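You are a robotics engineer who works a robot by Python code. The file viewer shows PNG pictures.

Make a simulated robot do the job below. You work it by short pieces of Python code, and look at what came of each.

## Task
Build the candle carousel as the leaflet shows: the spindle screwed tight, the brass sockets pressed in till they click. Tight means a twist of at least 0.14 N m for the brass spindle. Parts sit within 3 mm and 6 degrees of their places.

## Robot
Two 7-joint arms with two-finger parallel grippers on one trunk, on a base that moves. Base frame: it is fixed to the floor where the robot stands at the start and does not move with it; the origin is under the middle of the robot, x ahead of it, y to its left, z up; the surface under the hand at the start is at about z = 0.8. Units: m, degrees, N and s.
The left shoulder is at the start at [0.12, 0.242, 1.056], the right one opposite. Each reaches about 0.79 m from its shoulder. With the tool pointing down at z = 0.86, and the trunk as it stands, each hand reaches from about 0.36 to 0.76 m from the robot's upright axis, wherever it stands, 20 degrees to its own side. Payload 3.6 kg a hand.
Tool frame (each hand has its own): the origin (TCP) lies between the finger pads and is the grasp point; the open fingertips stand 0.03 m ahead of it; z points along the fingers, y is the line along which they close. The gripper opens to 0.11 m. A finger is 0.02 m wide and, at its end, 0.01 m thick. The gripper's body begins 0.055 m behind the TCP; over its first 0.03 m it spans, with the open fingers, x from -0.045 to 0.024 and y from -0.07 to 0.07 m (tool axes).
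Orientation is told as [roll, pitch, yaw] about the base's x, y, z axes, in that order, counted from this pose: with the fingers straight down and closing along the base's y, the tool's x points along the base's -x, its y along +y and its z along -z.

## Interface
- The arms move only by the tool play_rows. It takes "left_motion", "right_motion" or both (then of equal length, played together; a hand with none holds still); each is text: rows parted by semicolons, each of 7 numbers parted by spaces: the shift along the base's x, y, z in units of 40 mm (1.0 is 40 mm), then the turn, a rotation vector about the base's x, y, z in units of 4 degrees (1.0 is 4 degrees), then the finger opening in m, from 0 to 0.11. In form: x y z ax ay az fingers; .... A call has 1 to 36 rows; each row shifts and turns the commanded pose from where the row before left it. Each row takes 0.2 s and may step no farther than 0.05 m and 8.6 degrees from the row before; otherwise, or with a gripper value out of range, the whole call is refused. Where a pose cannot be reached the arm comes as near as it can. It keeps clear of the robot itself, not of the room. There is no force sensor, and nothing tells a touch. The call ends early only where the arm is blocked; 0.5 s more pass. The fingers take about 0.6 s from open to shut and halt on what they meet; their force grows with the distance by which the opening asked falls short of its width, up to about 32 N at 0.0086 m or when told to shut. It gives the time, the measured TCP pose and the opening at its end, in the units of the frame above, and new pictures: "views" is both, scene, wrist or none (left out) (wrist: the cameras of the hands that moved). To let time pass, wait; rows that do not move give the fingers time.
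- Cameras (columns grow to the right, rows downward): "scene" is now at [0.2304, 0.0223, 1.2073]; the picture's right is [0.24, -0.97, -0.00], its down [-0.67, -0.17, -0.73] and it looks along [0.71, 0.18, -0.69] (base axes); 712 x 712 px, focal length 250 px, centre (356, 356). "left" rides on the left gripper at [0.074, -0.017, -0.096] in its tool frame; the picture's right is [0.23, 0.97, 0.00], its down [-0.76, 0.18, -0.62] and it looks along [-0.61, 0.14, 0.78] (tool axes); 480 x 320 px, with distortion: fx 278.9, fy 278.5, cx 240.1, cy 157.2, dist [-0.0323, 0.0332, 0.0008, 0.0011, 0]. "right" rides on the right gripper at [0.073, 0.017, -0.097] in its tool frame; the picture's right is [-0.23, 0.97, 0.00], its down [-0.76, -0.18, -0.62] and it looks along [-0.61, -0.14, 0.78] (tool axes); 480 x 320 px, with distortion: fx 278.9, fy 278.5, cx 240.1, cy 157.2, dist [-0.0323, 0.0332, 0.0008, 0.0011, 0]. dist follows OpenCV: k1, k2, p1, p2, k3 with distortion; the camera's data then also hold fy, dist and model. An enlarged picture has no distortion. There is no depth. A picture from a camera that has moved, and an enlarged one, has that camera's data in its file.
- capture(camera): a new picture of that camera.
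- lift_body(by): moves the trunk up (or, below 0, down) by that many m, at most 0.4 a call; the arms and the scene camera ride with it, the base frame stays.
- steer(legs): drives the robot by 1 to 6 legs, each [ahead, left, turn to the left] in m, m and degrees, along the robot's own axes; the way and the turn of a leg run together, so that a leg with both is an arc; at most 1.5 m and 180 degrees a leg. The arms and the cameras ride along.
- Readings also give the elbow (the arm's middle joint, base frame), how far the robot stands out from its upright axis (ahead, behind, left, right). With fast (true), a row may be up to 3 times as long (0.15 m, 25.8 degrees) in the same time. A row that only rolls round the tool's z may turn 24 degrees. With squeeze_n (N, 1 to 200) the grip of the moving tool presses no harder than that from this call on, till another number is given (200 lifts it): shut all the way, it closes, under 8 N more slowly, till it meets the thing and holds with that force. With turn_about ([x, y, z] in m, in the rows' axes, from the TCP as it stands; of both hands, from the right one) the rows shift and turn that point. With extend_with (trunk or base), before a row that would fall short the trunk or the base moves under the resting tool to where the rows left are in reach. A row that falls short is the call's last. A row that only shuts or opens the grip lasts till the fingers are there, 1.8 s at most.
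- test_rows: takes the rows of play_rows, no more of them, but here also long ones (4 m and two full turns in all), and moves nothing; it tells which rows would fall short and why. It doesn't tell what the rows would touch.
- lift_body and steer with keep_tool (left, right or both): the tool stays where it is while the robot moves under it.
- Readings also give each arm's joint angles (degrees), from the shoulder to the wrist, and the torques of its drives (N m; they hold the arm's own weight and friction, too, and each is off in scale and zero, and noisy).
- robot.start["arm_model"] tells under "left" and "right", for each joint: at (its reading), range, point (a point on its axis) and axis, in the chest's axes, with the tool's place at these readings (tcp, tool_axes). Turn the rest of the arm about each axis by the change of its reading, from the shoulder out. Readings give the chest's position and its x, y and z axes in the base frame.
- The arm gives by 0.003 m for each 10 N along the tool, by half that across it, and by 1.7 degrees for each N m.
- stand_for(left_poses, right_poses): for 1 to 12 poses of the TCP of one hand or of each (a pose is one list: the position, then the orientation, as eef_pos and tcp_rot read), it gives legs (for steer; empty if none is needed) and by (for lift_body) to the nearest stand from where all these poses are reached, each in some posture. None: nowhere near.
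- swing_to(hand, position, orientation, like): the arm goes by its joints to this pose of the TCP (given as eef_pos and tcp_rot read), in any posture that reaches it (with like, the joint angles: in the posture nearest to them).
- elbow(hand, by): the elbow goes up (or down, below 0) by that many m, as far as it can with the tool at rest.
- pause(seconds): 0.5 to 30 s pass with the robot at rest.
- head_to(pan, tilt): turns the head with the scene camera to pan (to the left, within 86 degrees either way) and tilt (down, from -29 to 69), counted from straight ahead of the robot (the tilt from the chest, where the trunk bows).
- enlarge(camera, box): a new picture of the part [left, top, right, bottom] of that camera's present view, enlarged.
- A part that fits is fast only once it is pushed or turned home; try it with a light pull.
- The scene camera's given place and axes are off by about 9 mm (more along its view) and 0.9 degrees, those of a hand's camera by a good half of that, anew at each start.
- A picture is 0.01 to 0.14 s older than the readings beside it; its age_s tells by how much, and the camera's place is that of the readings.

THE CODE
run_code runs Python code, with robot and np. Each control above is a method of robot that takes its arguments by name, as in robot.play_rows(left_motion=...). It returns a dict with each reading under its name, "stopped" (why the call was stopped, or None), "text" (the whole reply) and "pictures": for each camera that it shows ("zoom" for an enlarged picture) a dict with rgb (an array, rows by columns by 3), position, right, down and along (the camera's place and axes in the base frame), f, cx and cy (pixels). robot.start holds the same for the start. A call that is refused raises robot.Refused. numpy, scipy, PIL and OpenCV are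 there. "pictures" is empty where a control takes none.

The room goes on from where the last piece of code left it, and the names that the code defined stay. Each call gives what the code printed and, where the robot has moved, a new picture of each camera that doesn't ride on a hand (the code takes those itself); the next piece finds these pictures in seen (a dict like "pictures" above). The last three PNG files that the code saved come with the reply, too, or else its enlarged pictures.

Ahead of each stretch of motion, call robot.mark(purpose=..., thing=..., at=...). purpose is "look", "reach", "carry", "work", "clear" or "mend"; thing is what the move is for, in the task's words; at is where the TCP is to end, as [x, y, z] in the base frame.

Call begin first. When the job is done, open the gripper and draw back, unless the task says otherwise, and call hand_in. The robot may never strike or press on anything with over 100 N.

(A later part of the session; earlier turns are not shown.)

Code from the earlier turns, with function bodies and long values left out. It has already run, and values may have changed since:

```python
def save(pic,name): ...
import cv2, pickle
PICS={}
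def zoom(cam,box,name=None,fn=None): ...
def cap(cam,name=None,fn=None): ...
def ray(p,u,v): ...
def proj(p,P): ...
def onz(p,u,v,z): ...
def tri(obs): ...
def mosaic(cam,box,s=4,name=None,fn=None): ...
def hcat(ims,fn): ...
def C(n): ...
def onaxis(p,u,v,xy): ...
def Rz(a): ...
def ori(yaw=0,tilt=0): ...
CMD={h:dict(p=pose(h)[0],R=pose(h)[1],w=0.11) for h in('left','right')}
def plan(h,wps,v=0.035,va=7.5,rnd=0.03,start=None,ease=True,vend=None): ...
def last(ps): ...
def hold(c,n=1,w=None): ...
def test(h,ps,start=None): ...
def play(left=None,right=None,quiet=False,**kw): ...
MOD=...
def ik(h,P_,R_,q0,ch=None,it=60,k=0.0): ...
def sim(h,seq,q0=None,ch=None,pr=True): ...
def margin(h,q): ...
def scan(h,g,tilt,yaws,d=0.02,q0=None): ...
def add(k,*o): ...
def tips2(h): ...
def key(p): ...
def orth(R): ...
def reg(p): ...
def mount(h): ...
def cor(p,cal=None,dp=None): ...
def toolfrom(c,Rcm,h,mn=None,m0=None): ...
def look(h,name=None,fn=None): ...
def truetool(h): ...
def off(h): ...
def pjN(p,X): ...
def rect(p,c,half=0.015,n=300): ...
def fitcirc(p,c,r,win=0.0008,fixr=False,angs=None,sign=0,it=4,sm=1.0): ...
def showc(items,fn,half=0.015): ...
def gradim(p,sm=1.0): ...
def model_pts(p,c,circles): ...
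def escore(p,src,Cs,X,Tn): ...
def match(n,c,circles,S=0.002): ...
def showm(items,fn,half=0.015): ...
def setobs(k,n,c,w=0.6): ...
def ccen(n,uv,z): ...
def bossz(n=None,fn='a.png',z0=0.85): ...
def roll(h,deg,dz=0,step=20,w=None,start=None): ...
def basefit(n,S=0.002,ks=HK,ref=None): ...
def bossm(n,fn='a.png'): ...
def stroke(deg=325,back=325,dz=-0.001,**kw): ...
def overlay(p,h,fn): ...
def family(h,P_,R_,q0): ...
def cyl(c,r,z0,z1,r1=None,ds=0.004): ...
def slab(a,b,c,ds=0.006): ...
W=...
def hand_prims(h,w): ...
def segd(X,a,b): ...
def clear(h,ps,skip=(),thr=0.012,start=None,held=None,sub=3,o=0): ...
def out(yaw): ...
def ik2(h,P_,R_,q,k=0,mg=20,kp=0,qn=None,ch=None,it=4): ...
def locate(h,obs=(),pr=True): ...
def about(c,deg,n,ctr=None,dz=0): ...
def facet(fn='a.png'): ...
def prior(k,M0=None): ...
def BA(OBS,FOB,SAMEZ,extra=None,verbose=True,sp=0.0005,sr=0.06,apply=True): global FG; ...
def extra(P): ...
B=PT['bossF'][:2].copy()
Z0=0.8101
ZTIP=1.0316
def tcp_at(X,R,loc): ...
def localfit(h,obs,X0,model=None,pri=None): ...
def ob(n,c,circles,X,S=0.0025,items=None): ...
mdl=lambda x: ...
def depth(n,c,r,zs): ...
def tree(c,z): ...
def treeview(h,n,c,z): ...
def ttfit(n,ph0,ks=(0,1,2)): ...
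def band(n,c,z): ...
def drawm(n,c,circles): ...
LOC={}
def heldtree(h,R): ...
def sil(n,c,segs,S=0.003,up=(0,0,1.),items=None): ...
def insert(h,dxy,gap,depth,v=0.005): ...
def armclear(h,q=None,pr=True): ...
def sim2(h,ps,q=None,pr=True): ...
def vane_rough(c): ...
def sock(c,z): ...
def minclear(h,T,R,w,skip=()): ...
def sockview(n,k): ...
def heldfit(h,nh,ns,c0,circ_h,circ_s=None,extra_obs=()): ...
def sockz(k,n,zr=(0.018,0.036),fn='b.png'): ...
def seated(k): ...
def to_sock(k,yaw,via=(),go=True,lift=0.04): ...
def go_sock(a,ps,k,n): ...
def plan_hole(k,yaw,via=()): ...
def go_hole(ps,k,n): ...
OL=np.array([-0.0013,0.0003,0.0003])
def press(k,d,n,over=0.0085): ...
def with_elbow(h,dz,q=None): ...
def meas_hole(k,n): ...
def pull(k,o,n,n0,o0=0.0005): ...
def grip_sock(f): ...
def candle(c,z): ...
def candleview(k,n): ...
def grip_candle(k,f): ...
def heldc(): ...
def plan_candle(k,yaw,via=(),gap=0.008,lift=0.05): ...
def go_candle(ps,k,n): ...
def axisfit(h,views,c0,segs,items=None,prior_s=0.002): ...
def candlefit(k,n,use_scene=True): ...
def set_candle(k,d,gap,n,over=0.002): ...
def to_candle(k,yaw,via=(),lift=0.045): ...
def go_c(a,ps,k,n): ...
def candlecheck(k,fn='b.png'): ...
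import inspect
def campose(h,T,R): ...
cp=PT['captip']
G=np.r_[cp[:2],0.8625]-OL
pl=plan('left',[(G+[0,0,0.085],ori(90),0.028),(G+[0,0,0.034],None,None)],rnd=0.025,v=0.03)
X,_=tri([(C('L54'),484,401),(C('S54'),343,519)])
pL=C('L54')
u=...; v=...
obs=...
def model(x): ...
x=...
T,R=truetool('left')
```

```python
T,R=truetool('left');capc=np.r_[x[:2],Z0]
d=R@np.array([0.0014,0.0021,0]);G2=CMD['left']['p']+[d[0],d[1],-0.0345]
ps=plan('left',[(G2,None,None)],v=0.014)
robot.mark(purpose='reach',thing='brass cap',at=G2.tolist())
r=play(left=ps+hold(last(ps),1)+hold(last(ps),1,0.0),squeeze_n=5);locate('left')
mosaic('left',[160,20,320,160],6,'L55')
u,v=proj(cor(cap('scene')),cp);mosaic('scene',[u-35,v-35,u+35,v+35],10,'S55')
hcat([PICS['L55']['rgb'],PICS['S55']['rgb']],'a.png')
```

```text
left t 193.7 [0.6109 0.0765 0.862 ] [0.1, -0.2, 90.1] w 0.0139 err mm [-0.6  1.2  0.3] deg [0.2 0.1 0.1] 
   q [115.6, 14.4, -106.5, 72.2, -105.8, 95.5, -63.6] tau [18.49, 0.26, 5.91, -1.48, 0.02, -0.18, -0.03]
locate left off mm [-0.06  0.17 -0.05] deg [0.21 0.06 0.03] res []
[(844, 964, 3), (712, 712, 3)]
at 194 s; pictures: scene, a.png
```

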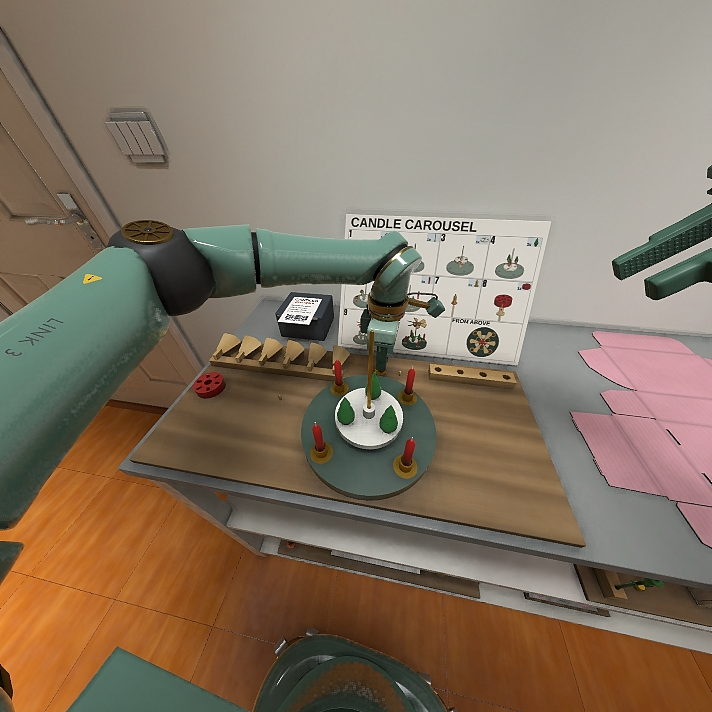

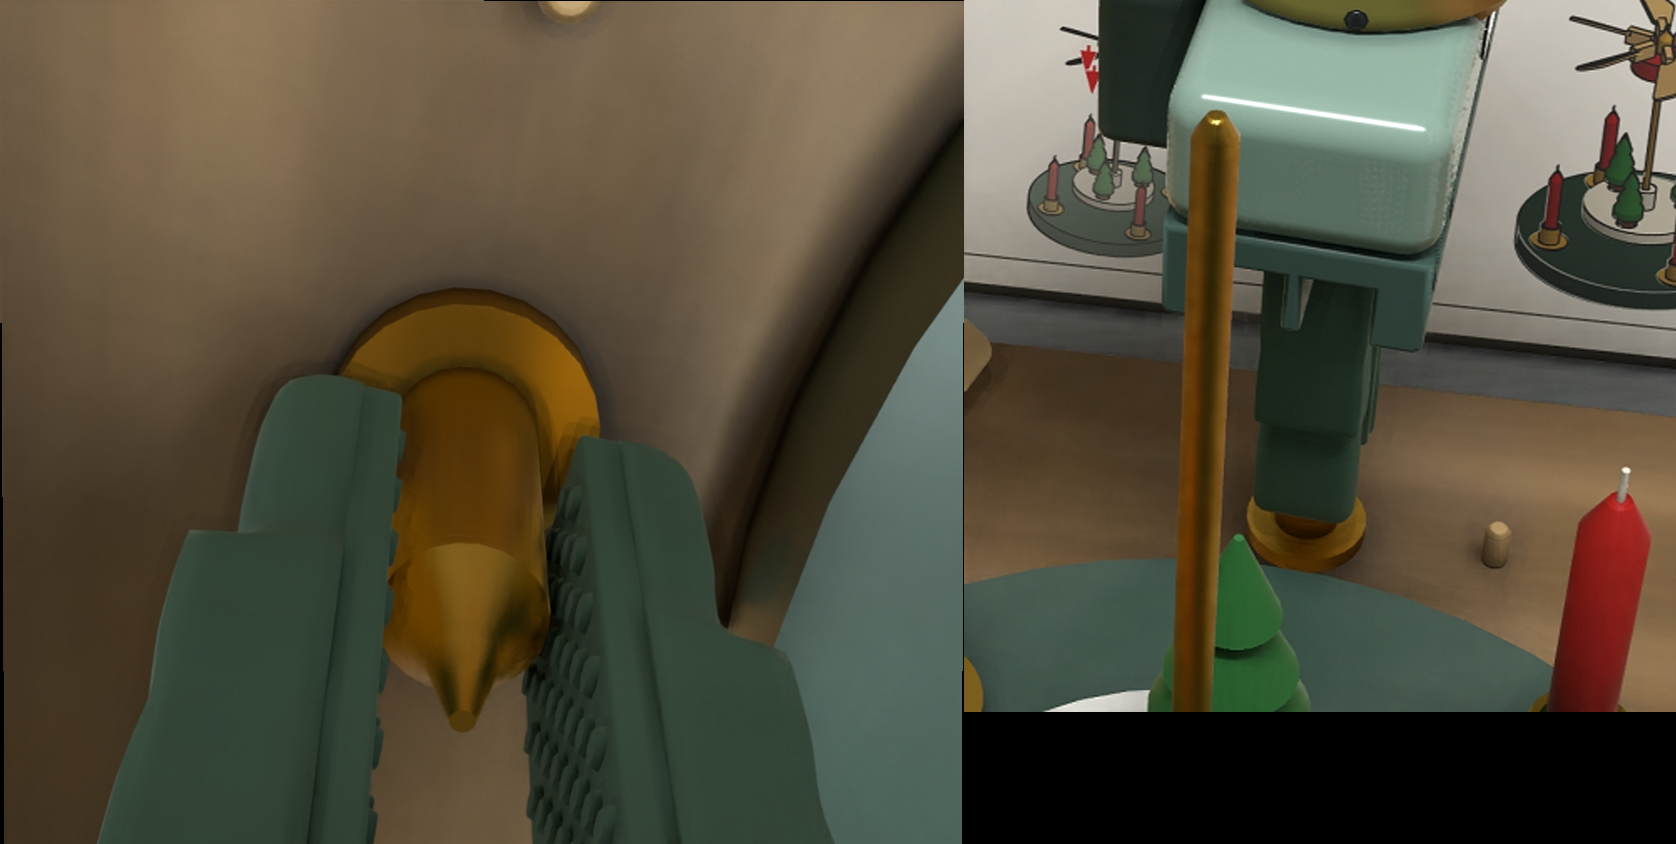

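```python
T,R=truetool('left');LOC['left']=np.array([0.0,0.0006,T[2]-Z0]);print(LOC['left'])
Wcap=W.pop('cap')
p0=CMD['left']['p'];H=tcp_at(np.r_[B[:2],ZTIP+0.007],ori(90),LOC['left'])-np.array([0,0.0003,0.0005])
ps=plan('left',[(p0+[0,0,0.03],None,None)],v=0.012,ease=True)[:-1]
ps=ps+plan('left',[(p0+[0,0,0.11],None,None),(H+[0.06,0,0.025],None,None),(H+[0,0,0.022],None,None),(H,None,None)],start=last(ps),v=0.03,rnd=0.04)
clear('left',ps,held=(0.014,[([0,0,0.0],[0,0,0.04],0.013)]),thr=0.02);sim2('left',ps);tx=test('left',ps);print(tx)
if 'every row' in tx:
    robot.mark(purpose='carry',thing='brass cap',at=H.tolist())
    r=play(left=ps);locate('left');locate('right')
    mosaic('left',[160,0,320,160],5,'L56')
    u,v=proj(cor(cap('scene')),np.r_[B[:2],ZTIP]);mosaic('scene',[u-35,v-35,u+35,v+35],10,'S56')
    u,v=proj(cor(cap('right')),np.r_[B[:2],ZTIP]);mosaic('right',[u-38,v-26,u+38,v+26],6,'R56')
    hcat([PICS['L56']['rgb'],PICS['S56']['rgb']],'a.png');save(PICS['R56'],'b.png')
```

```text
[0.     0.0006 0.0515]
clearance left 16 rows: {'board-held': (np.float64(1.0), 0), 'table-held': (np.float64(12.5), 0), 'base-tip': (np.float64(13.1), 0), 'base-held': (np.float64(17.4), 0), 'rod-held': (np.float64(5.1), 15)}
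pred q [143.  23. -96.  96. -95. 118. -57.] min margin 24 elbow [0.36 0.34 1.23] arm clearance {}
every row is in reach
left t 197.3 [0.4648 0.075  1.0906] [0.1, -0.2, 90.1] w 0.0139 err mm [-2.2  1.9  1. ] deg [0.2 0.1 0.1] 
   q [144.0, 23.3, -96.1, 96.3, -94.3, 117.7, -56.8] tau [13.35, 1.06, 5.78, -3.94, 0.08, -0.11, -0.07]
locate left off mm [-2.14  1.2   0.85] deg [0.21 0.09 0.08] res []
locate right off mm [-1.83 -0.8  -0.62] deg [-0.05  0.1  -0.13] res []
[(800, 802, 3), (712, 712, 3)]
at 197 s; pictures: scene, a.png, b.png
```

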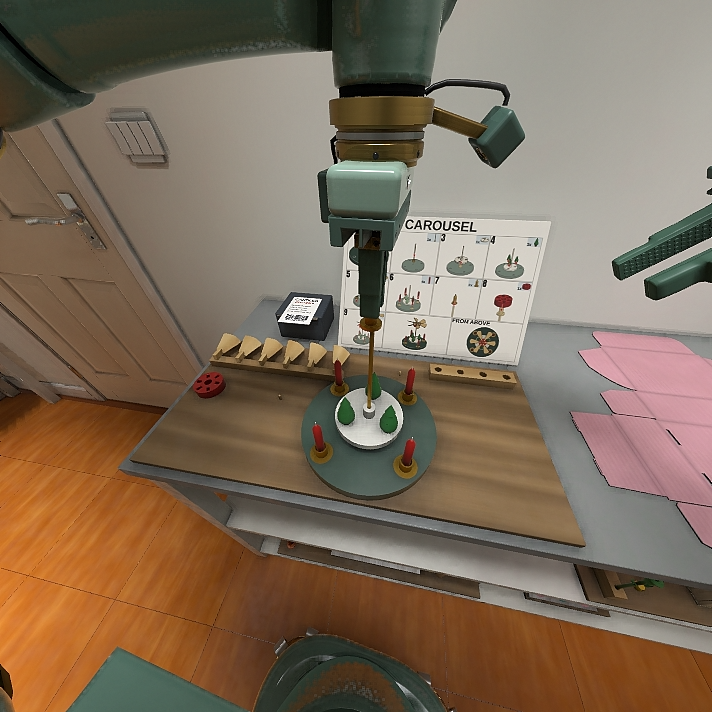

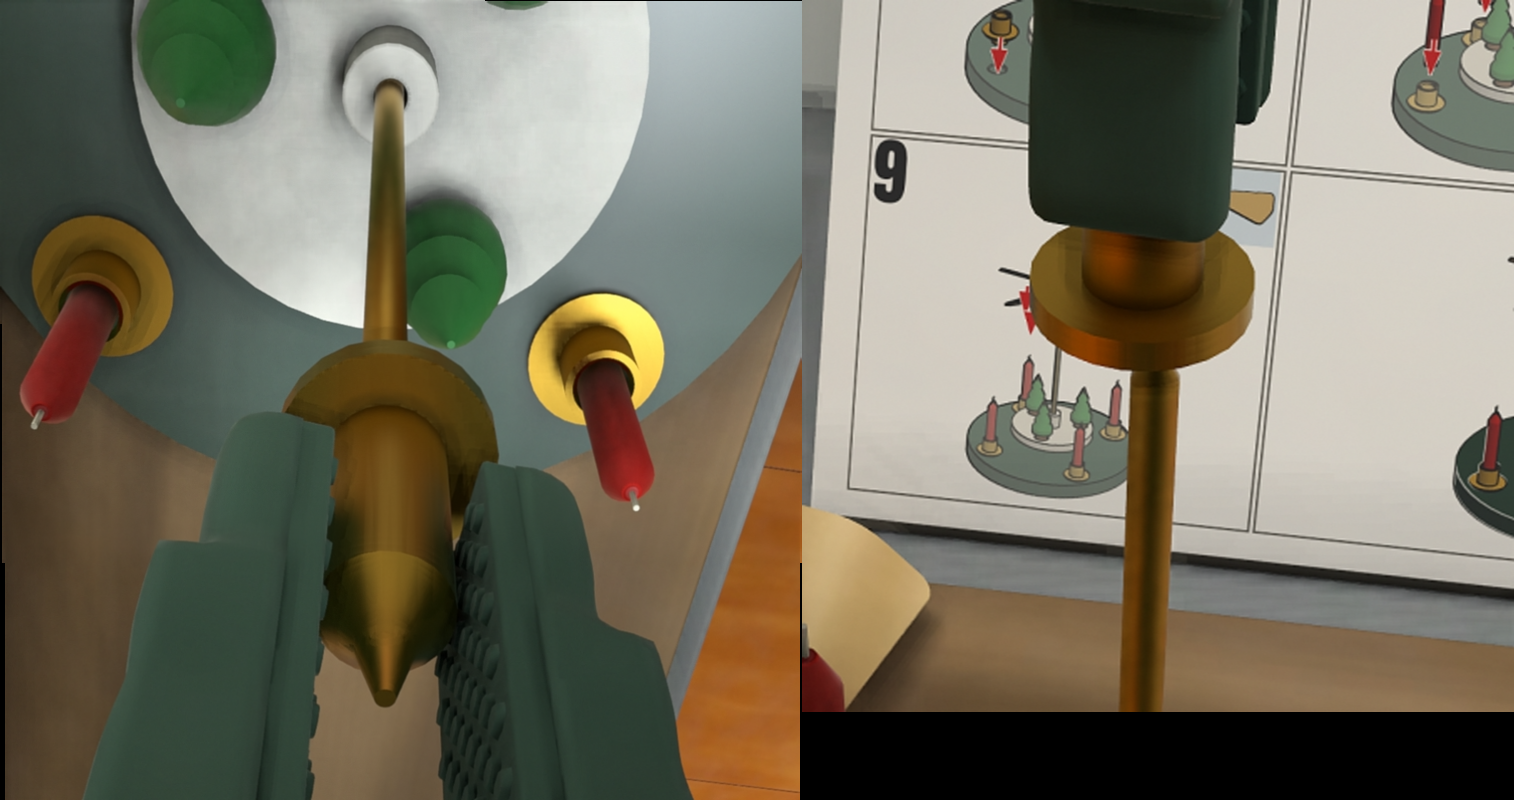

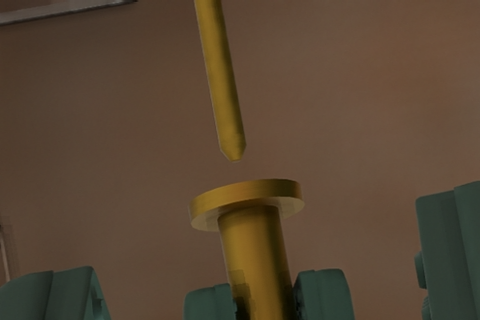

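```python
def capoff(views,z0,rodseg=(-0.04,-0.012),capsegs=[(0.0005,0.0035,0.013),(0.008,0.013,0.007)]):
    A=[];b=[];it=[]
    for n in views:
        m1,e,q1=sil(n,np.r_[B[:2],ZTIP],[(rodseg[0],rodseg[1],0.003)],items=it)
        m2,e2,q2=sil(n,np.r_[B[:2],z0],capsegs,S=0.005,items=it)
        print(n,'e',e.round(2),'rod',round((m1[:2]-B[:2])@e[:2]*1000,2),q1,'cap',round((m2[:2]-B[:2])@e[:2]*1000,2),q2)
        A.append(e[:2]);b.append((m2-m1)[:2]@e[:2])
    hcat(it[1::2],'a.png')
    s=np.linalg.lstsq(np.array(A),np.array(b),rcond=None)[0];print('cap-rod mm',s*1000,np.array(b)*1000);return s
T,R=truetool('left');print(T+R@LOC['left']-np.r_[B[:2],ZTIP])
dcap=capoff(['S56','R56','L56'],ZTIP+0.008)
pR=C('R56');print(onaxis(pR,234,160,B[:2]),onaxis(pR,246,198,B[:2]))
```

```text
[-0.0022  0.0011  0.0073]
S56 e [-0.18  0.98  0.  ] rod 0.05 3.06 cap 2.15 2.67
R56 e [-0.99 -0.1   0.  ] rod 0.4 2.56 cap 0.95 2.08
L56 e [-0.98 -0.19  0.  ] rod 2.05 2.75 cap 2.05 2.33
[(712, 712, 3), (320, 480, 3), (800, 802, 3)]
cap-rod mm [-0.5809  2.0445] [ 2.1   0.55 -0.  ]
(np.float64(1.031), 0.0003) (np.float64(1.0399), 0.0014)
at 197 s; pictures: a.png
```

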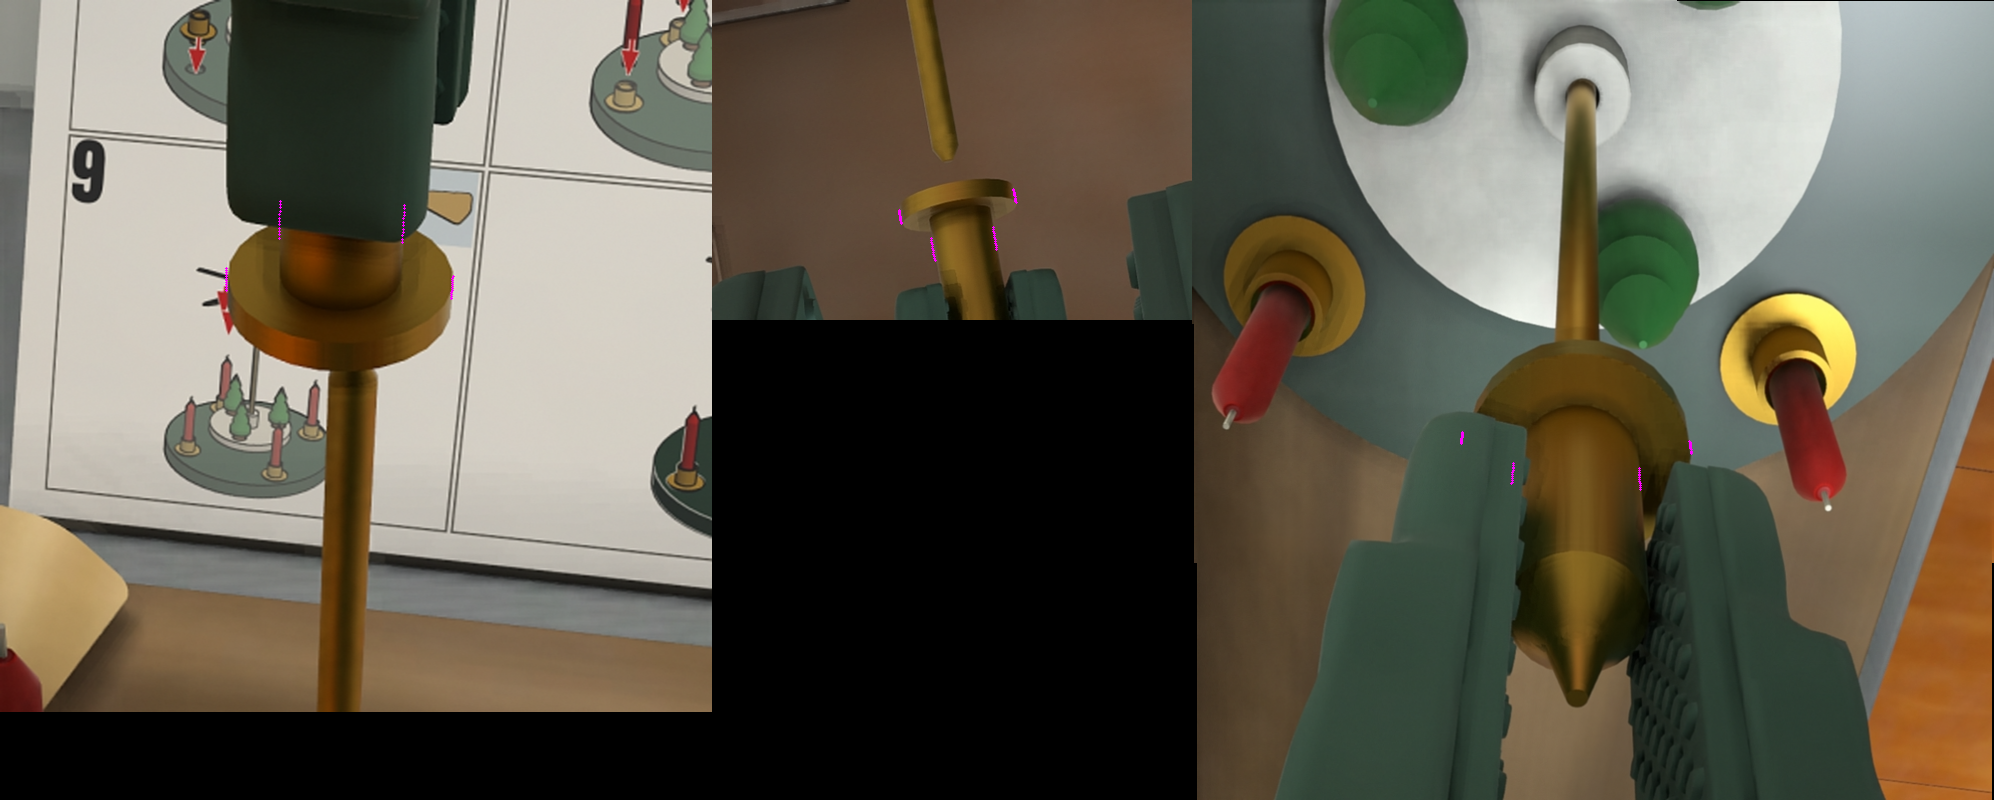

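```python
ps=insert('left',-dcap,0.008,0.017,v=0.005)
robot.mark(purpose='carry',thing='brass cap',at=(ps[-1][0]-[0,0,0.02]).tolist())
r=play(left=ps);locate('left')
def three(n,z,lbox=[160,20,320,160],hw=35,fn='a.png'):
    mosaic('left',lbox,5,'L'+n)
    u,v=proj(cor(cap('scene')),np.r_[B[:2],z]);mosaic('scene',[u-hw,v-hw,u+hw,v+hw],712/(2*hw+1),'S'+n)
    u,v=proj(cor(cap('right')),np.r_[B[:2],z]);mosaic('right',[u-38,v-45,u+38,v+45],6,'R'+n)
    hcat([PICS['L'+n]['rgb'],PICS['S'+n]['rgb'],PICS['R'+n]['rgb'][::-1,::-1]],fn)
three('57',ZTIP-0.01)
def tipuv(n,X):
    return proj(C(n),X)
def ncc_shift(n1,n2,u,v,h=25,S=120):
    p1,p2=PICS[n1],PICS[n2]
    k=p2['f']/p1['f'];im=cv2.resize(p1['rgb'],None,fx=k,fy=k,interpolation=cv2.INTER_CUBIC);u1,v1=int(u*k),int(v*k)
    t=im[v1-h:v1+h,u1-h:u1+h];u2=(u1-p1['cx']*k)+p2['cx'];v2=(v1-p1['cy']*k)+p2['cy']
    x0,y0=max(0,int(u2-h-S)),max(0,int(v2-h-S));m=cv2.matchTemplate(p2['rgb'][y0:int(v2+h+S),x0:int(u2+h+S)],t,cv2.TM_CCOEFF_NORMED);j=np.unravel_index(m.argmax(),m.shape)
    return np.round([x0+j[1]+h-u2,y0+j[0]+h-v2],1),round(float(m.max()),2)
print(ncc_shift('L56','L57',385,690))
```

```text
left t 199.0 [0.467  0.0716 1.0647] [0.1, -0.2, 90.1] w 0.014 err mm [-0.6  0.6  0.1] deg [0.2 0.1 0.1] 
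   q [140.9, 23.9, -96.1, 99.3, -95.3, 114.4, -53.3] tau [13.71, 1.84, 5.96, -3.12, -0.11, -0.19, -0.03]
locate left off mm [-0.42  0.39 -0.16] deg [0.21 0.06 0.04] res []
[(700, 802, 3), (712, 712, 3), (542, 481, 3)]
(array([-1.6, -3.2]), 0.99)
at 199 s; pictures: scene, a.png
```

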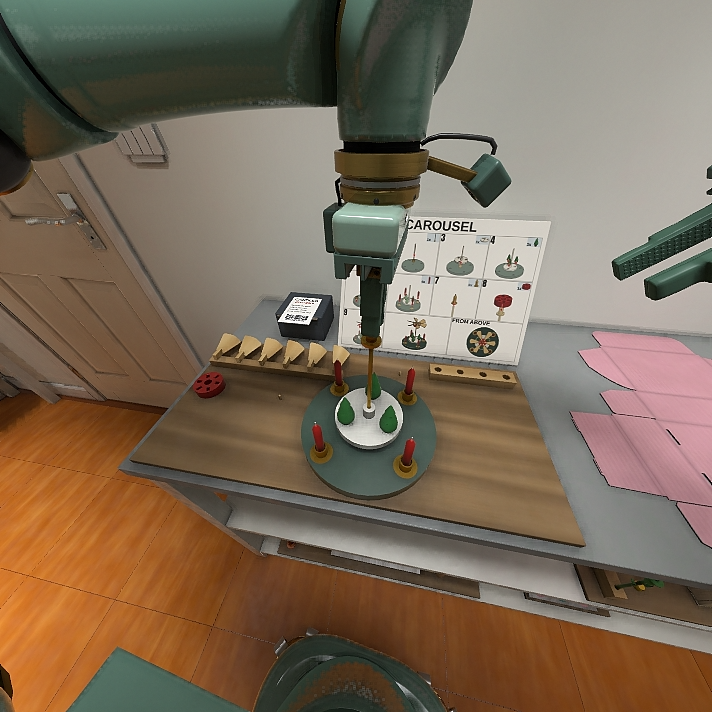

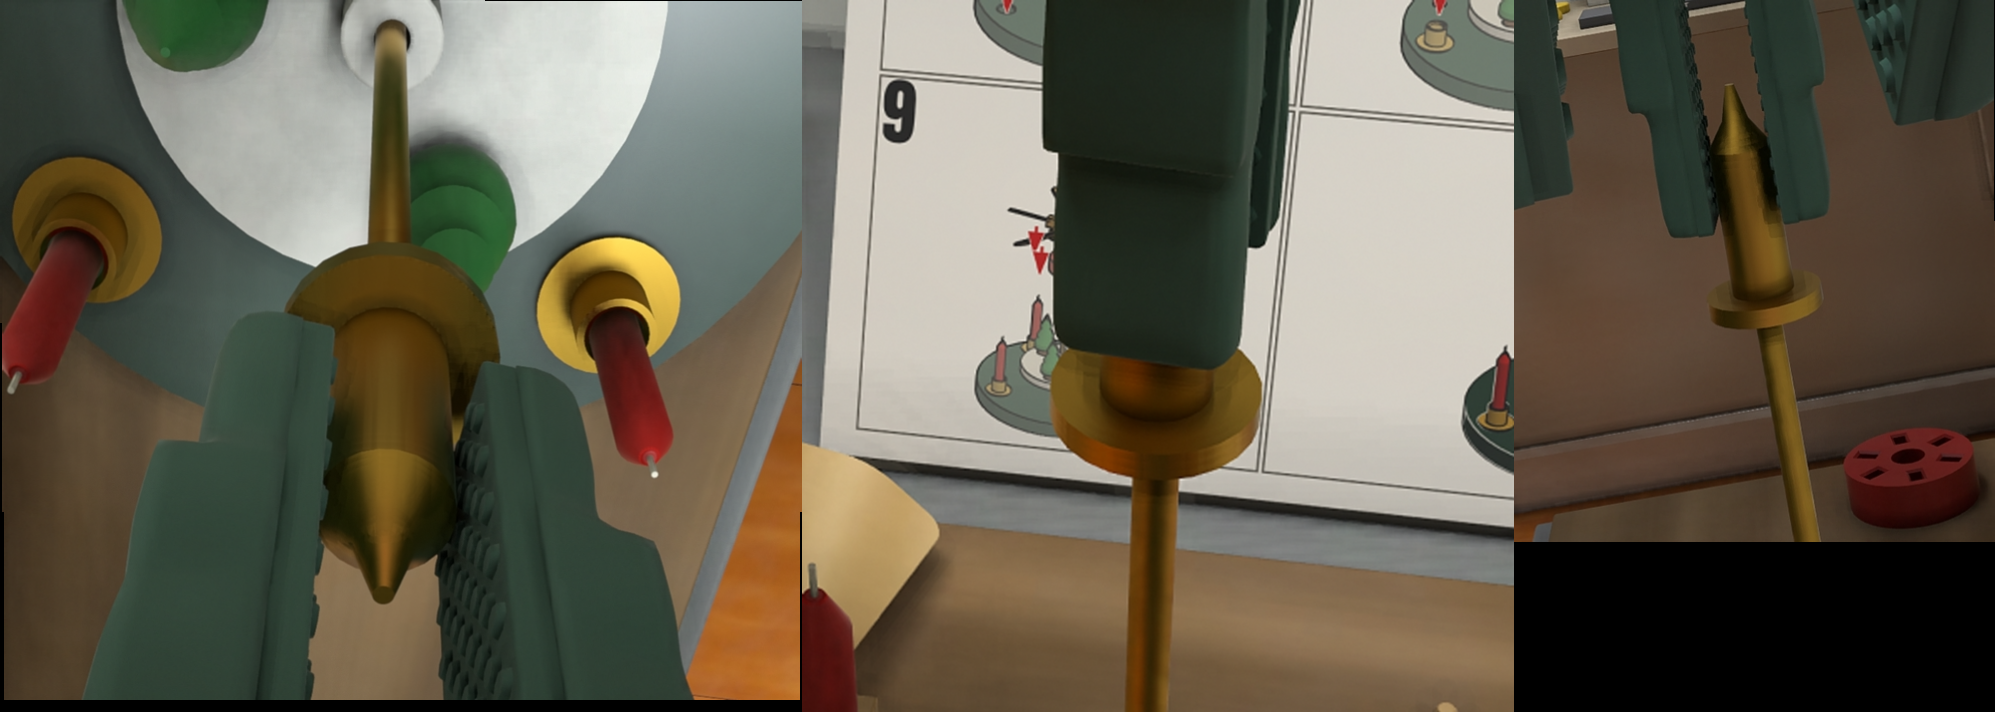

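```python
dcap=capoff(['S57','R57'],ZTIP-0.018,rodseg=(-0.07,-0.04))
p0=CMD['left']['p'];p1=p0+[-dcap[0]*0.7,-dcap[1]*0.7,-0.020]
ps=plan('left',[(p1,None,None)],v=0.005)
robot.mark(purpose='carry',thing='brass cap',at=p1.tolist())
r=play(left=ps);locate('left')
three('58',ZTIP-0.02)
print(ncc_shift('L57','L58',383,585))
```

```text
S57 e [-0.18  0.98  0.  ] rod 0.1 2.51 cap 0.3 2.55
R57 e [-0.99 -0.1   0.  ] rod -0.05 2.55 cap -0.2 2.72
[(712, 712, 3), (542, 481, 3)]
cap-rod mm [0.1274 0.2271] [ 0.2  -0.15]
left t 200.5 [0.4661 0.0708 1.0457] [0.1, -0.2, 90.0] w 0.014 err mm [-1.4 -0.1  1.1] deg [0.2 0.1 0. ] 
   q [138.8, 24.2, -96.3, 101.3, -96.2, 112.1, -50.8] tau [12.44, 1.06, 4.92, -2.72, -0.1, -0.23, -0.06]
locate left off mm [-1.17 -0.18  1.33] deg [ 0.25  0.08 -0.05] res []
[(700, 802, 3), (712, 712, 3), (542, 481, 3)]
(array([ 0., 80.]), 0.99)
at 201 s; pictures: scene, a.png
```

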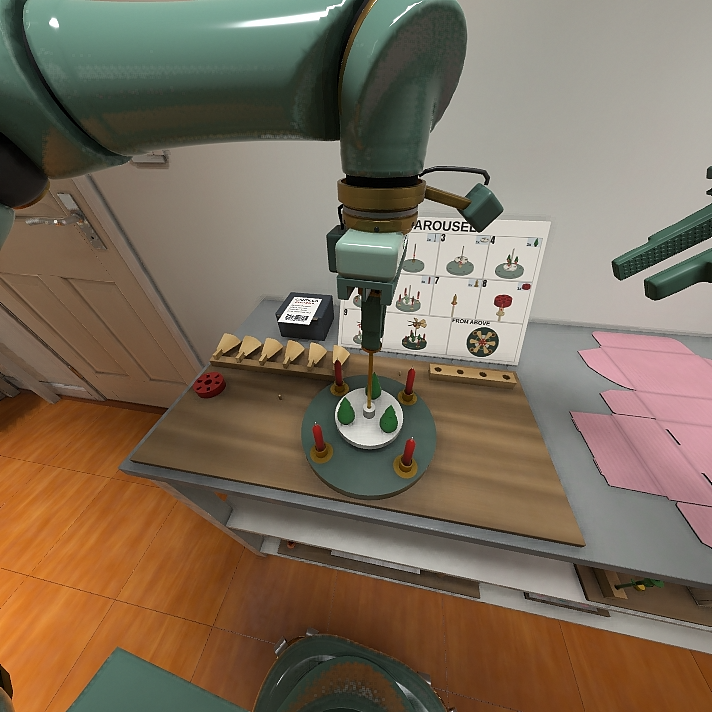

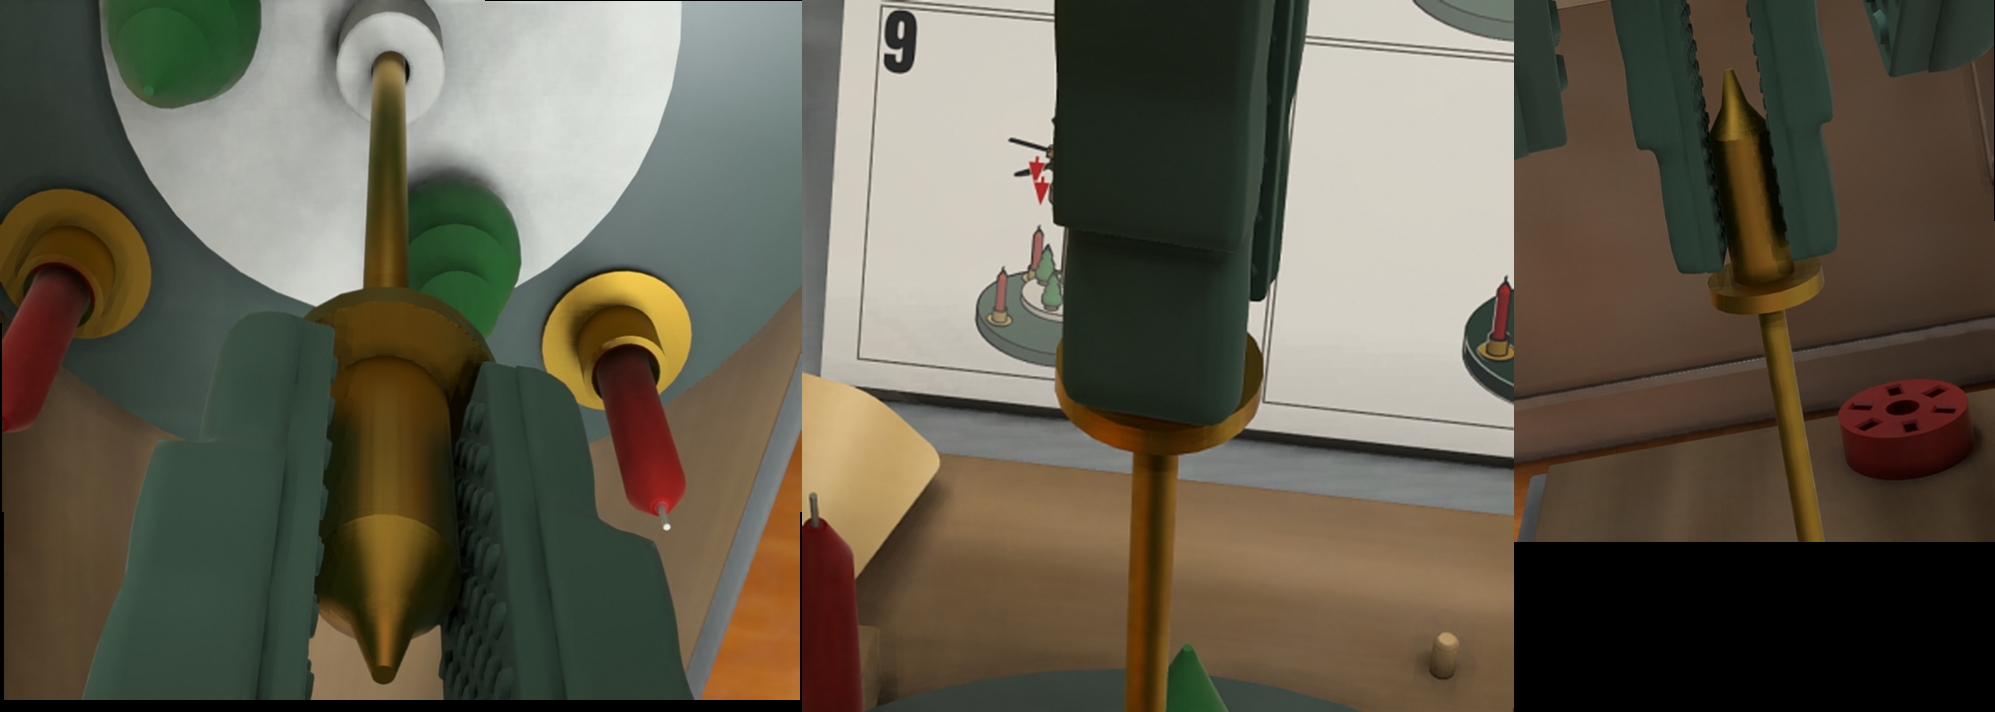

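```python
pR=C('R58');H_,W_=pR['rgb'].shape[:2]
print('cap tip',onaxis(pR,W_-1-216,H_-1-70,B[:2]))
u,v=proj(cor(cap('scene')),[0.479,0.408,0.825]);mosaic('scene',[u-24,v-24,u+24,v+24],14,'Shub')
u,v=proj(cor(cap('right')),[0.479,0.408,0.825]);mosaic('right',[u-20,v-13,u+20,v+13],12,'Rhub')
hcat([PICS['Shub']['rgb'],PICS['Rhub']['rgb']],'a.png')
for z in (0.826,0.828,0.830,0.832):
    print(z,onz(C('S53'),128,437,z).round(4),onz(C('L52'),1036,579,z).round(4),onz(C('R53'),638,307,z).round(4))
```

```text
cap tip (np.float64(1.0557), -0.0003)
[(712, 712, 3), (320, 480, 3)]
0.826 [0.4822 0.413  0.826 ] [0.479  0.4098 0.826 ] [0.4798 0.4153 0.826 ]
0.828 [0.4809 0.411  0.828 ] [0.4796 0.4088 0.828 ] [0.4799 0.4107 0.828 ]
0.83 [0.4796 0.4091 0.83  ] [0.4802 0.4079 0.83  ] [0.4801 0.4061 0.83  ]
0.832 [0.4783 0.4071 0.832 ] [0.4807 0.4069 0.832 ] [0.4802 0.4016 0.832 ]
at 201 s; pictures: a.png
```

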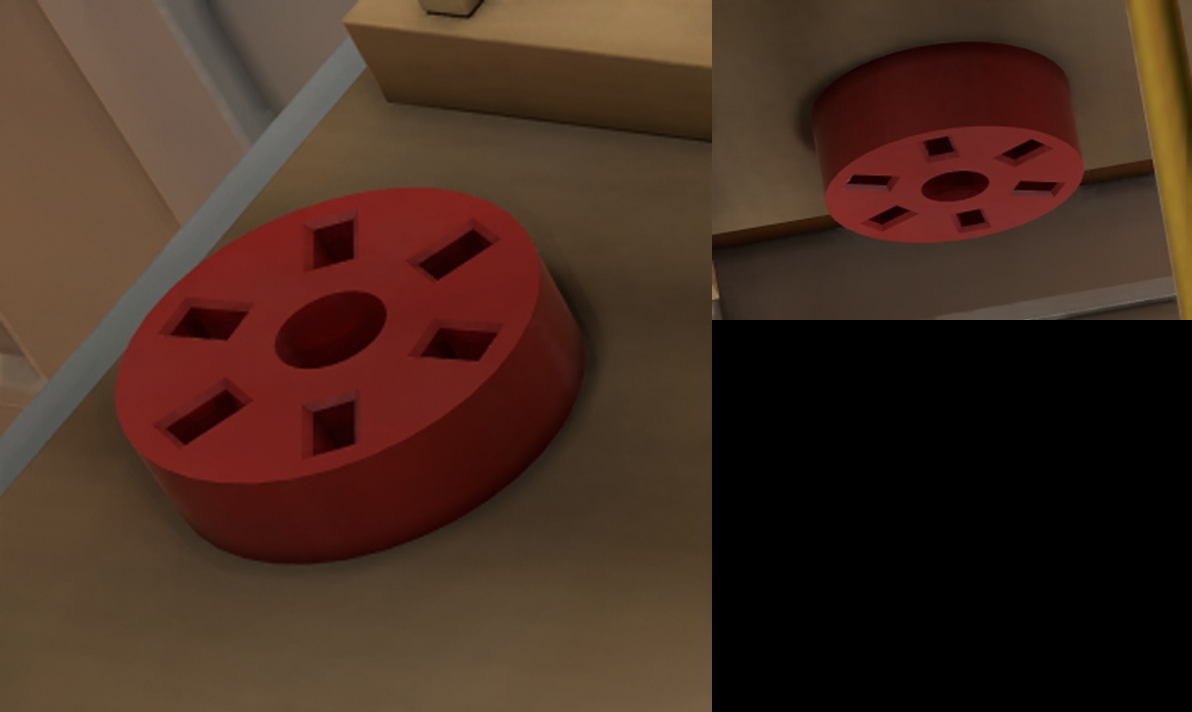

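```python
hc=np.array([0.4798,0.4087,0.8304])
ims=[rect(C(n),hc,0.035,700) for n in('Shub','L52')]
hcat(ims,'a.png')
pS=C('Shub');sl=[(331,241),(453,251),(456,342),(330,426),(203,413),(207,320)]
P=np.array([onz(pS,u,v,0.8304) for u,v in sl]);c=P.mean(0);print(c,np.linalg.norm(P-c,axis=1),np.degrees(np.arctan2(*(P-c)[:,1::-1].T)))
```

```text
[(700, 700, 3), (700, 700, 3)]
[0.4789 0.408  0.8304] [0.0189 0.0189 0.0189 0.0191 0.0188 0.0188] [  38.1251  -21.5781  -82.1004 -142.0763  157.794    98.0622]
at 201 s; pictures: a.png
```

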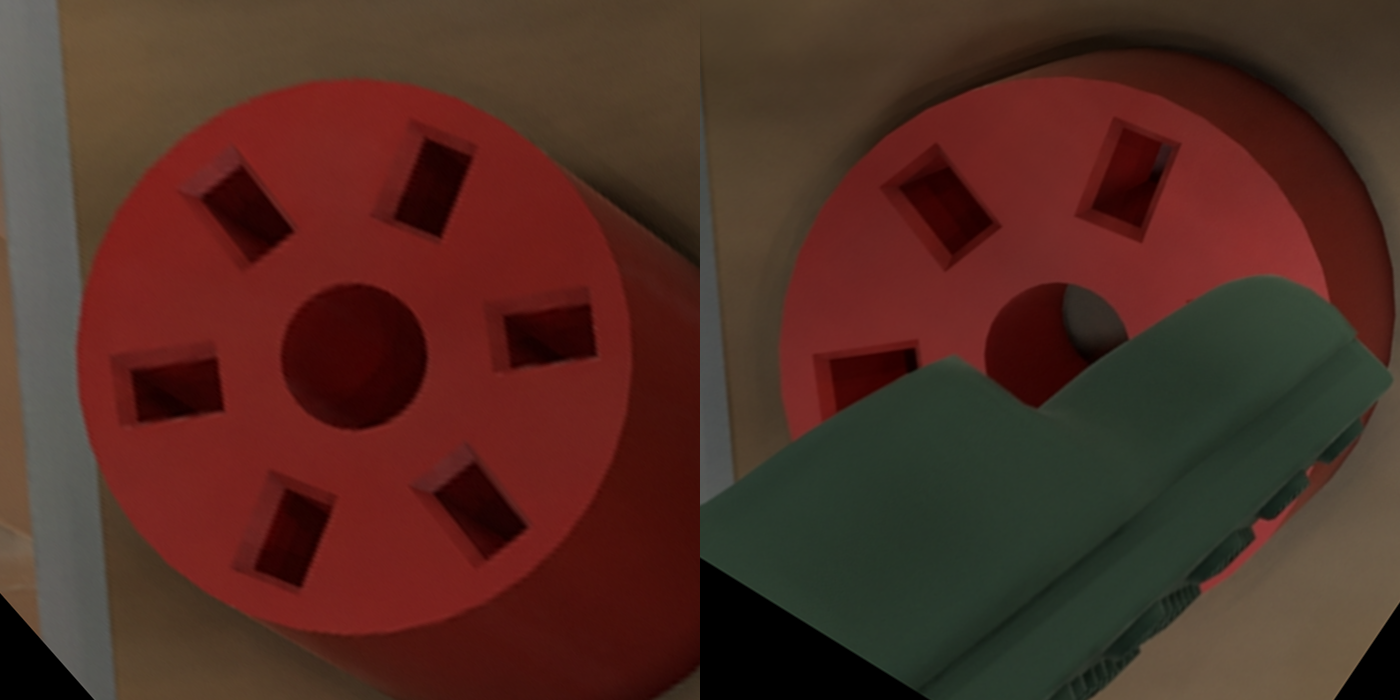

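```python
hc=np.array([0.4793,0.4083,0.8304]);ZCT=1.0560
W['cap']=np.vstack([cyl(B,0.013,ZCT-0.0513,ZCT-0.047),cyl(B,0.007,ZCT-0.047,ZCT-0.015),cyl(B,0.007,ZCT-0.015,ZCT,0.001)])
W['hub']=cyl(hc,0.0277,Z0,0.8304)
pS=C('S53');print([onz(pS,u,v,Z0).round(4) for u,v in[(155,323),(1020,431)]],W['rack'].min(0),W['rack'].max(0))
for yaw in(35,45,55,65,75,90): print(yaw,minclear('left',np.r_[hc[:2],0.845],ori(yaw),0.072,skip=('hub','board','table')))
cL=CMD['left'];s0=dict(p=cL['p'],R=cL['R'],w=0.028)
G=np.r_[hc[:2],0.8455]-OL;Rg=ori(55)
pl=plan('left',[(cL['p']+[0,0,0.062],None,None),(np.r_[0.47,0.16,1.10],ori(82),0.04),(G+[0,-0.005,0.09],Rg,0.072),(G+[0,0,0.028],None,None)],start=s0,rnd=0.025,v=0.035)
clear('left',pl,start=s0,o=OL,thr=0.02);sim2('left',pl);print(test('left',hold(s0)+pl))
```

```text
[array([0.5367, 0.4534, 0.8101]), array([0.5616, 0.1675, 0.8101])] [0.522 0.14  0.827] [0.572 0.457 0.827]
35 (np.float64(0.014840305805798279), 'racktip')
45 (np.float64(0.00940388994551167), 'racktip')
55 (np.float64(0.004715213010437753), 'racktip')
65 (np.float64(0.002182076649176759), 'racktip')
75 (np.float64(-0.00024901912676437814), 'racktip')
90 (np.float64(-0.0002999999999999253), 'racktip')
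clearance left 16 rows: {'rod-tip': (np.float64(10.8), 0), 'rod-fing': (np.float64(18.2), 0), 'cap-tip': (np.float64(6.8), 0), 'cap-fing': (np.float64(8.6), 0), 'v5-tip': (np.float64(11.9), 15), 'hub-tip': (np.float64(15.5), 15), 'rack-tip': (np.float64(17.2), 15)}
pred q [ 136.   74. -124.  109. -115.  100. -124.] min margin 22 elbow [0.22 0.53 1.1 ] arm clearance {}
every row is in reach
at 201 s; pictures: scene
```

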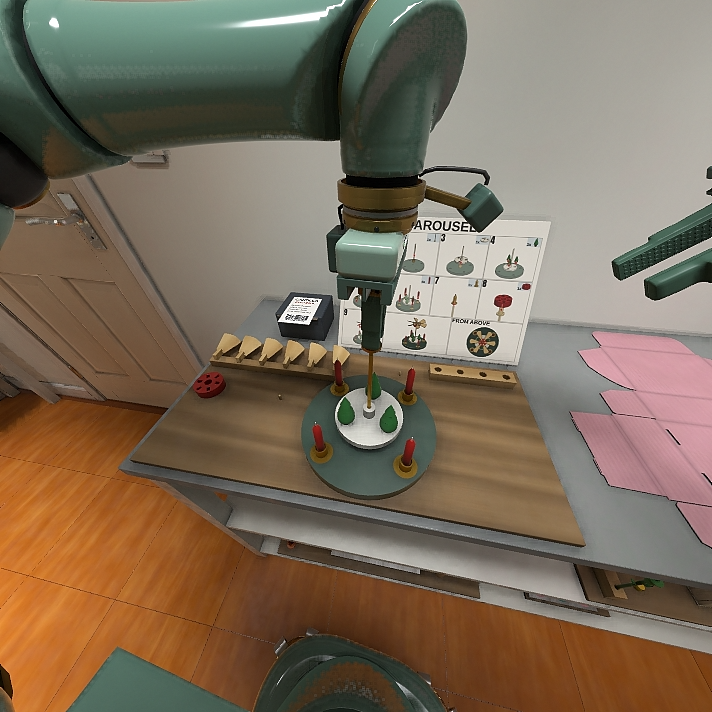

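```python
print(np.degrees(MOD['left']['lim']).round(),np.degrees(MOD['right']['lim']).round())
cap('scene')
mosaic('scene',[278,336,332,378],14,'Sv23')
mosaic('right',[100,0,180,53],12,'Rv')
save(PICS['Sv23'],'a.png');save(PICS['Rv'],'b.png')
mosaic('scene',[210,328,285,372],14,'Sv456','c.png');print([PICS[n]['rgb'].shape for n in('Sv23','Rv','Sv456')])
```

```text
[[ -66.  170.]
 [ -23.  147.]
 [-147.  147.]
 [   2.  144.]
 [-164.  164.]
 [-164.  164.]
 [-172.  172.]] [[ -66.  170.]
 [ -23.  147.]
 [-147.  147.]
 [   2.  144.]
 [-164.  164.]
 [-164.  164.]
 [-172.  172.]]
[(712, 769, 3), (646, 960, 3), (712, 1068, 3)]
at 201 s; pictures: a.png, b.png, c.png
```

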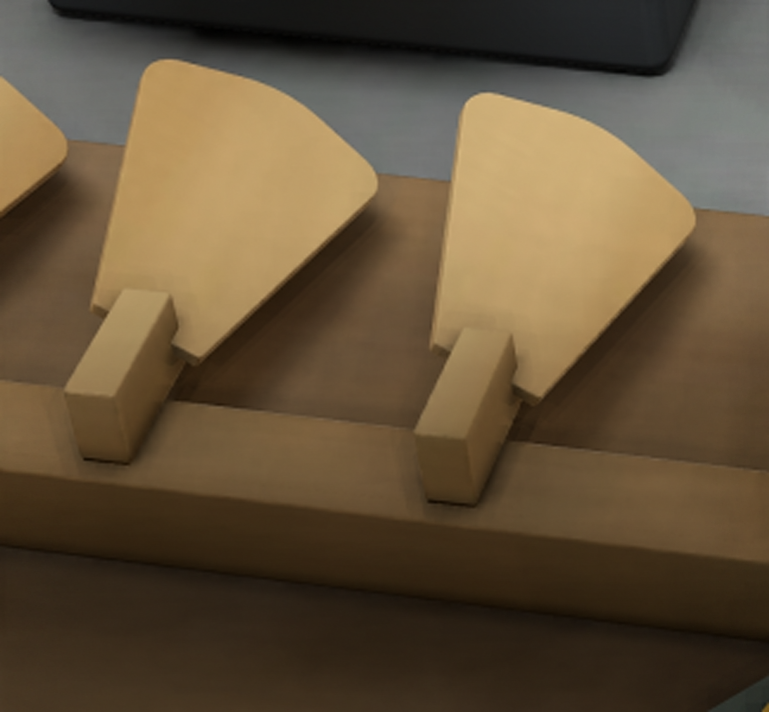

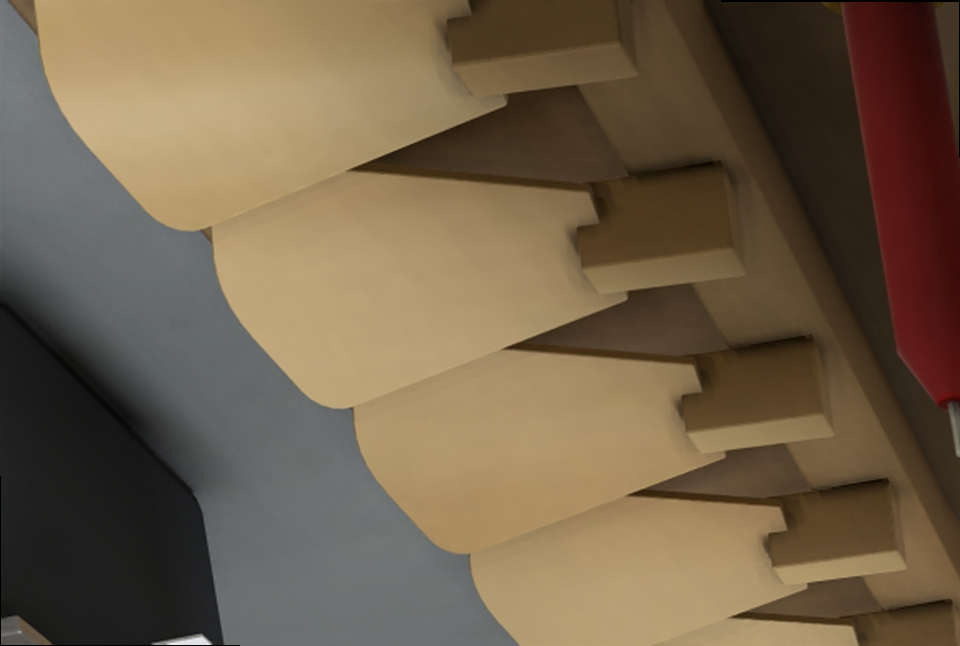

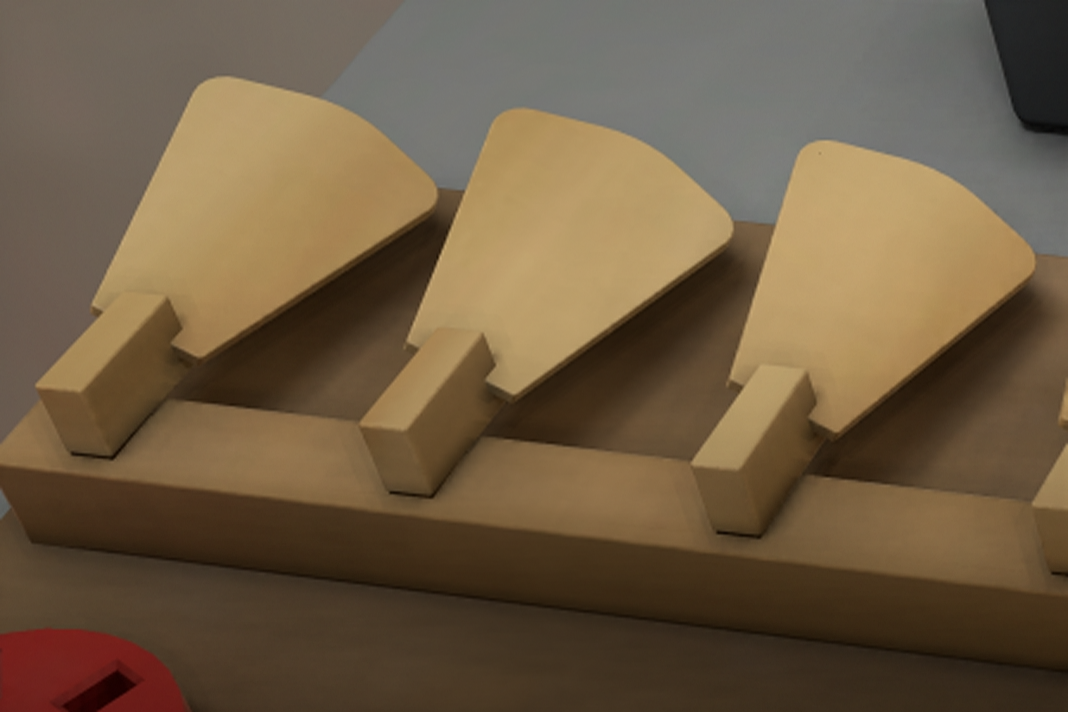

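```python
def T2(a,ua,b,ub): 
    X,e=tri([(C(a),*ua),(C(b),*ub)]);return X,e[0]
sets={'v2':('Sv23','Rv',dict(nl=((415,434),(745,275)),nr=((466,438),(733,246)),fr=((513,332),(584,267)),fl=((464,329),(597,294)),br=((475,502),(720,162)),blo=((541,396),(591,190)),bhi=((434,343),(627,299)),thi=((470,96),(325,405)))),
'v3':('Sv23','Rv',dict(nl=((65,391),(833,435)),nr=((117,395),(823,411)),fr=((171,293),(687,431)),fl=((122,290),(699,453)),br=((128,461),(811,337)),blo=((204,356),(696,363)),bhi=((92,302),(725,457)),thi=((152,62),(448,551)))),
'v6':('Sv456','L52',dict(nl=((35,386),(551,389)),nr=((84,391),(588,353)),fr=((167,296),(437,194)),fl=((122,293),(394,238)),br=((112,455),(628,323)),blo=((203,354),(503,188)),bhi=((92,303),(405,279))))}
VP={}
for k,(a,b,d) in sets.items():
    VP[k]={}
    for n,(ua,ub) in d.items():
        X,e=T2(a,ua,b,ub);VP[k][n]=X
    o=(VP[k]['nl']+VP[k]['nr'])/2;ex=(VP[k]['fl']+VP[k]['fr'])/2-o
    print(k,o.round(4),'len',np.linalg.norm(ex).round(4),'yaw',np.degrees(np.arctan2(ex[1],ex[0])).round(1),'pitch',np.degrees(np.arcsin(ex[2]/np.linalg.norm(ex))).round(1))
    for n,(ua,ub) in d.items(): print('   ',n,(Rz(-5)@(VP[k][n]-o)*1000).round(1),T2(a,ua,b,ub)[1])
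```

```text
v2 [0.5597 0.2207 0.8423] len 0.0235 yaw 5.1 pitch -2.1
    nl [ 0.1  4.  -0. ] 0.01
    nr [-0.1 -4.   0. ] 0.44
    fr [23.3 -3.9 -0.7] 0.48
    fl [23.7  4.  -1. ] 0.06
    br [ -0.1  -3.5 -13.7] 0.53
    blo [19.3 -8.4 -9.7] 0.58
    bhi [20.1  7.6 -1.3] 0.23
    thi [73.7 18.2  1.4] 0.29
v3 [0.5551 0.2743 0.8422] len 0.0237 yaw 6.7 pitch -2.9
    nl [ 0.1  4.2 -0.1] 0.21
    nr [-0.1 -4.2  0.1] 0.58
    fr [23.6 -3.3 -1. ] 0.45
    fl [23.8  4.7 -1.4] 0.15
    br [ -0.1  -2.9 -13.8] 0.4
    blo [19.  -8.7 -9.4] 0.58
    bhi [20.3  8.2 -1.5] 0.37
    thi [73.9 18.5  1.3] 0.24
v6 [0.5397 0.4338 0.8444] len 0.0231 yaw 4.4 pitch -2.2
    nl [-0.   4.1 -0.1] 0.13
    nr [ 0.  -4.1  0.1] 0.05
    fr [22.9 -4.8 -0.4] 0.8
    fl [23.3  4.3 -1.4] 0.3
    br [ -0.6  -3.8 -13. ] 0.2
    blo [19.7 -8.1 -9.2] 0.27
    bhi [19.6  7.  -0.6] 0.13
at 201 s; pictures: none, as the robot has not moved
```

```python
a=zoom('scene',[464,324,502,362])
save(a,'a.png')
for n in ['Lf1','Lf2','Rf1','Rf2','Rf3','Lf3']: print(n,PICS[n]['rgb'].shape)
hcat([PICS['Rf1']['rgb'],PICS['Rf2']['rgb']],'b.png');save(PICS['Rf3'],'c.png')
```

```text
Lf1 (600, 599, 3)
Lf2 (602, 600, 3)
Rf1 (601, 600, 3)
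Rf2 (601, 599, 3)
Rf3 (634, 1141, 3)
Lf3 (551, 1200, 3)
[(601, 600, 3), (601, 599, 3)]
at 201 s; pictures: a.png, b.png, c.png
```

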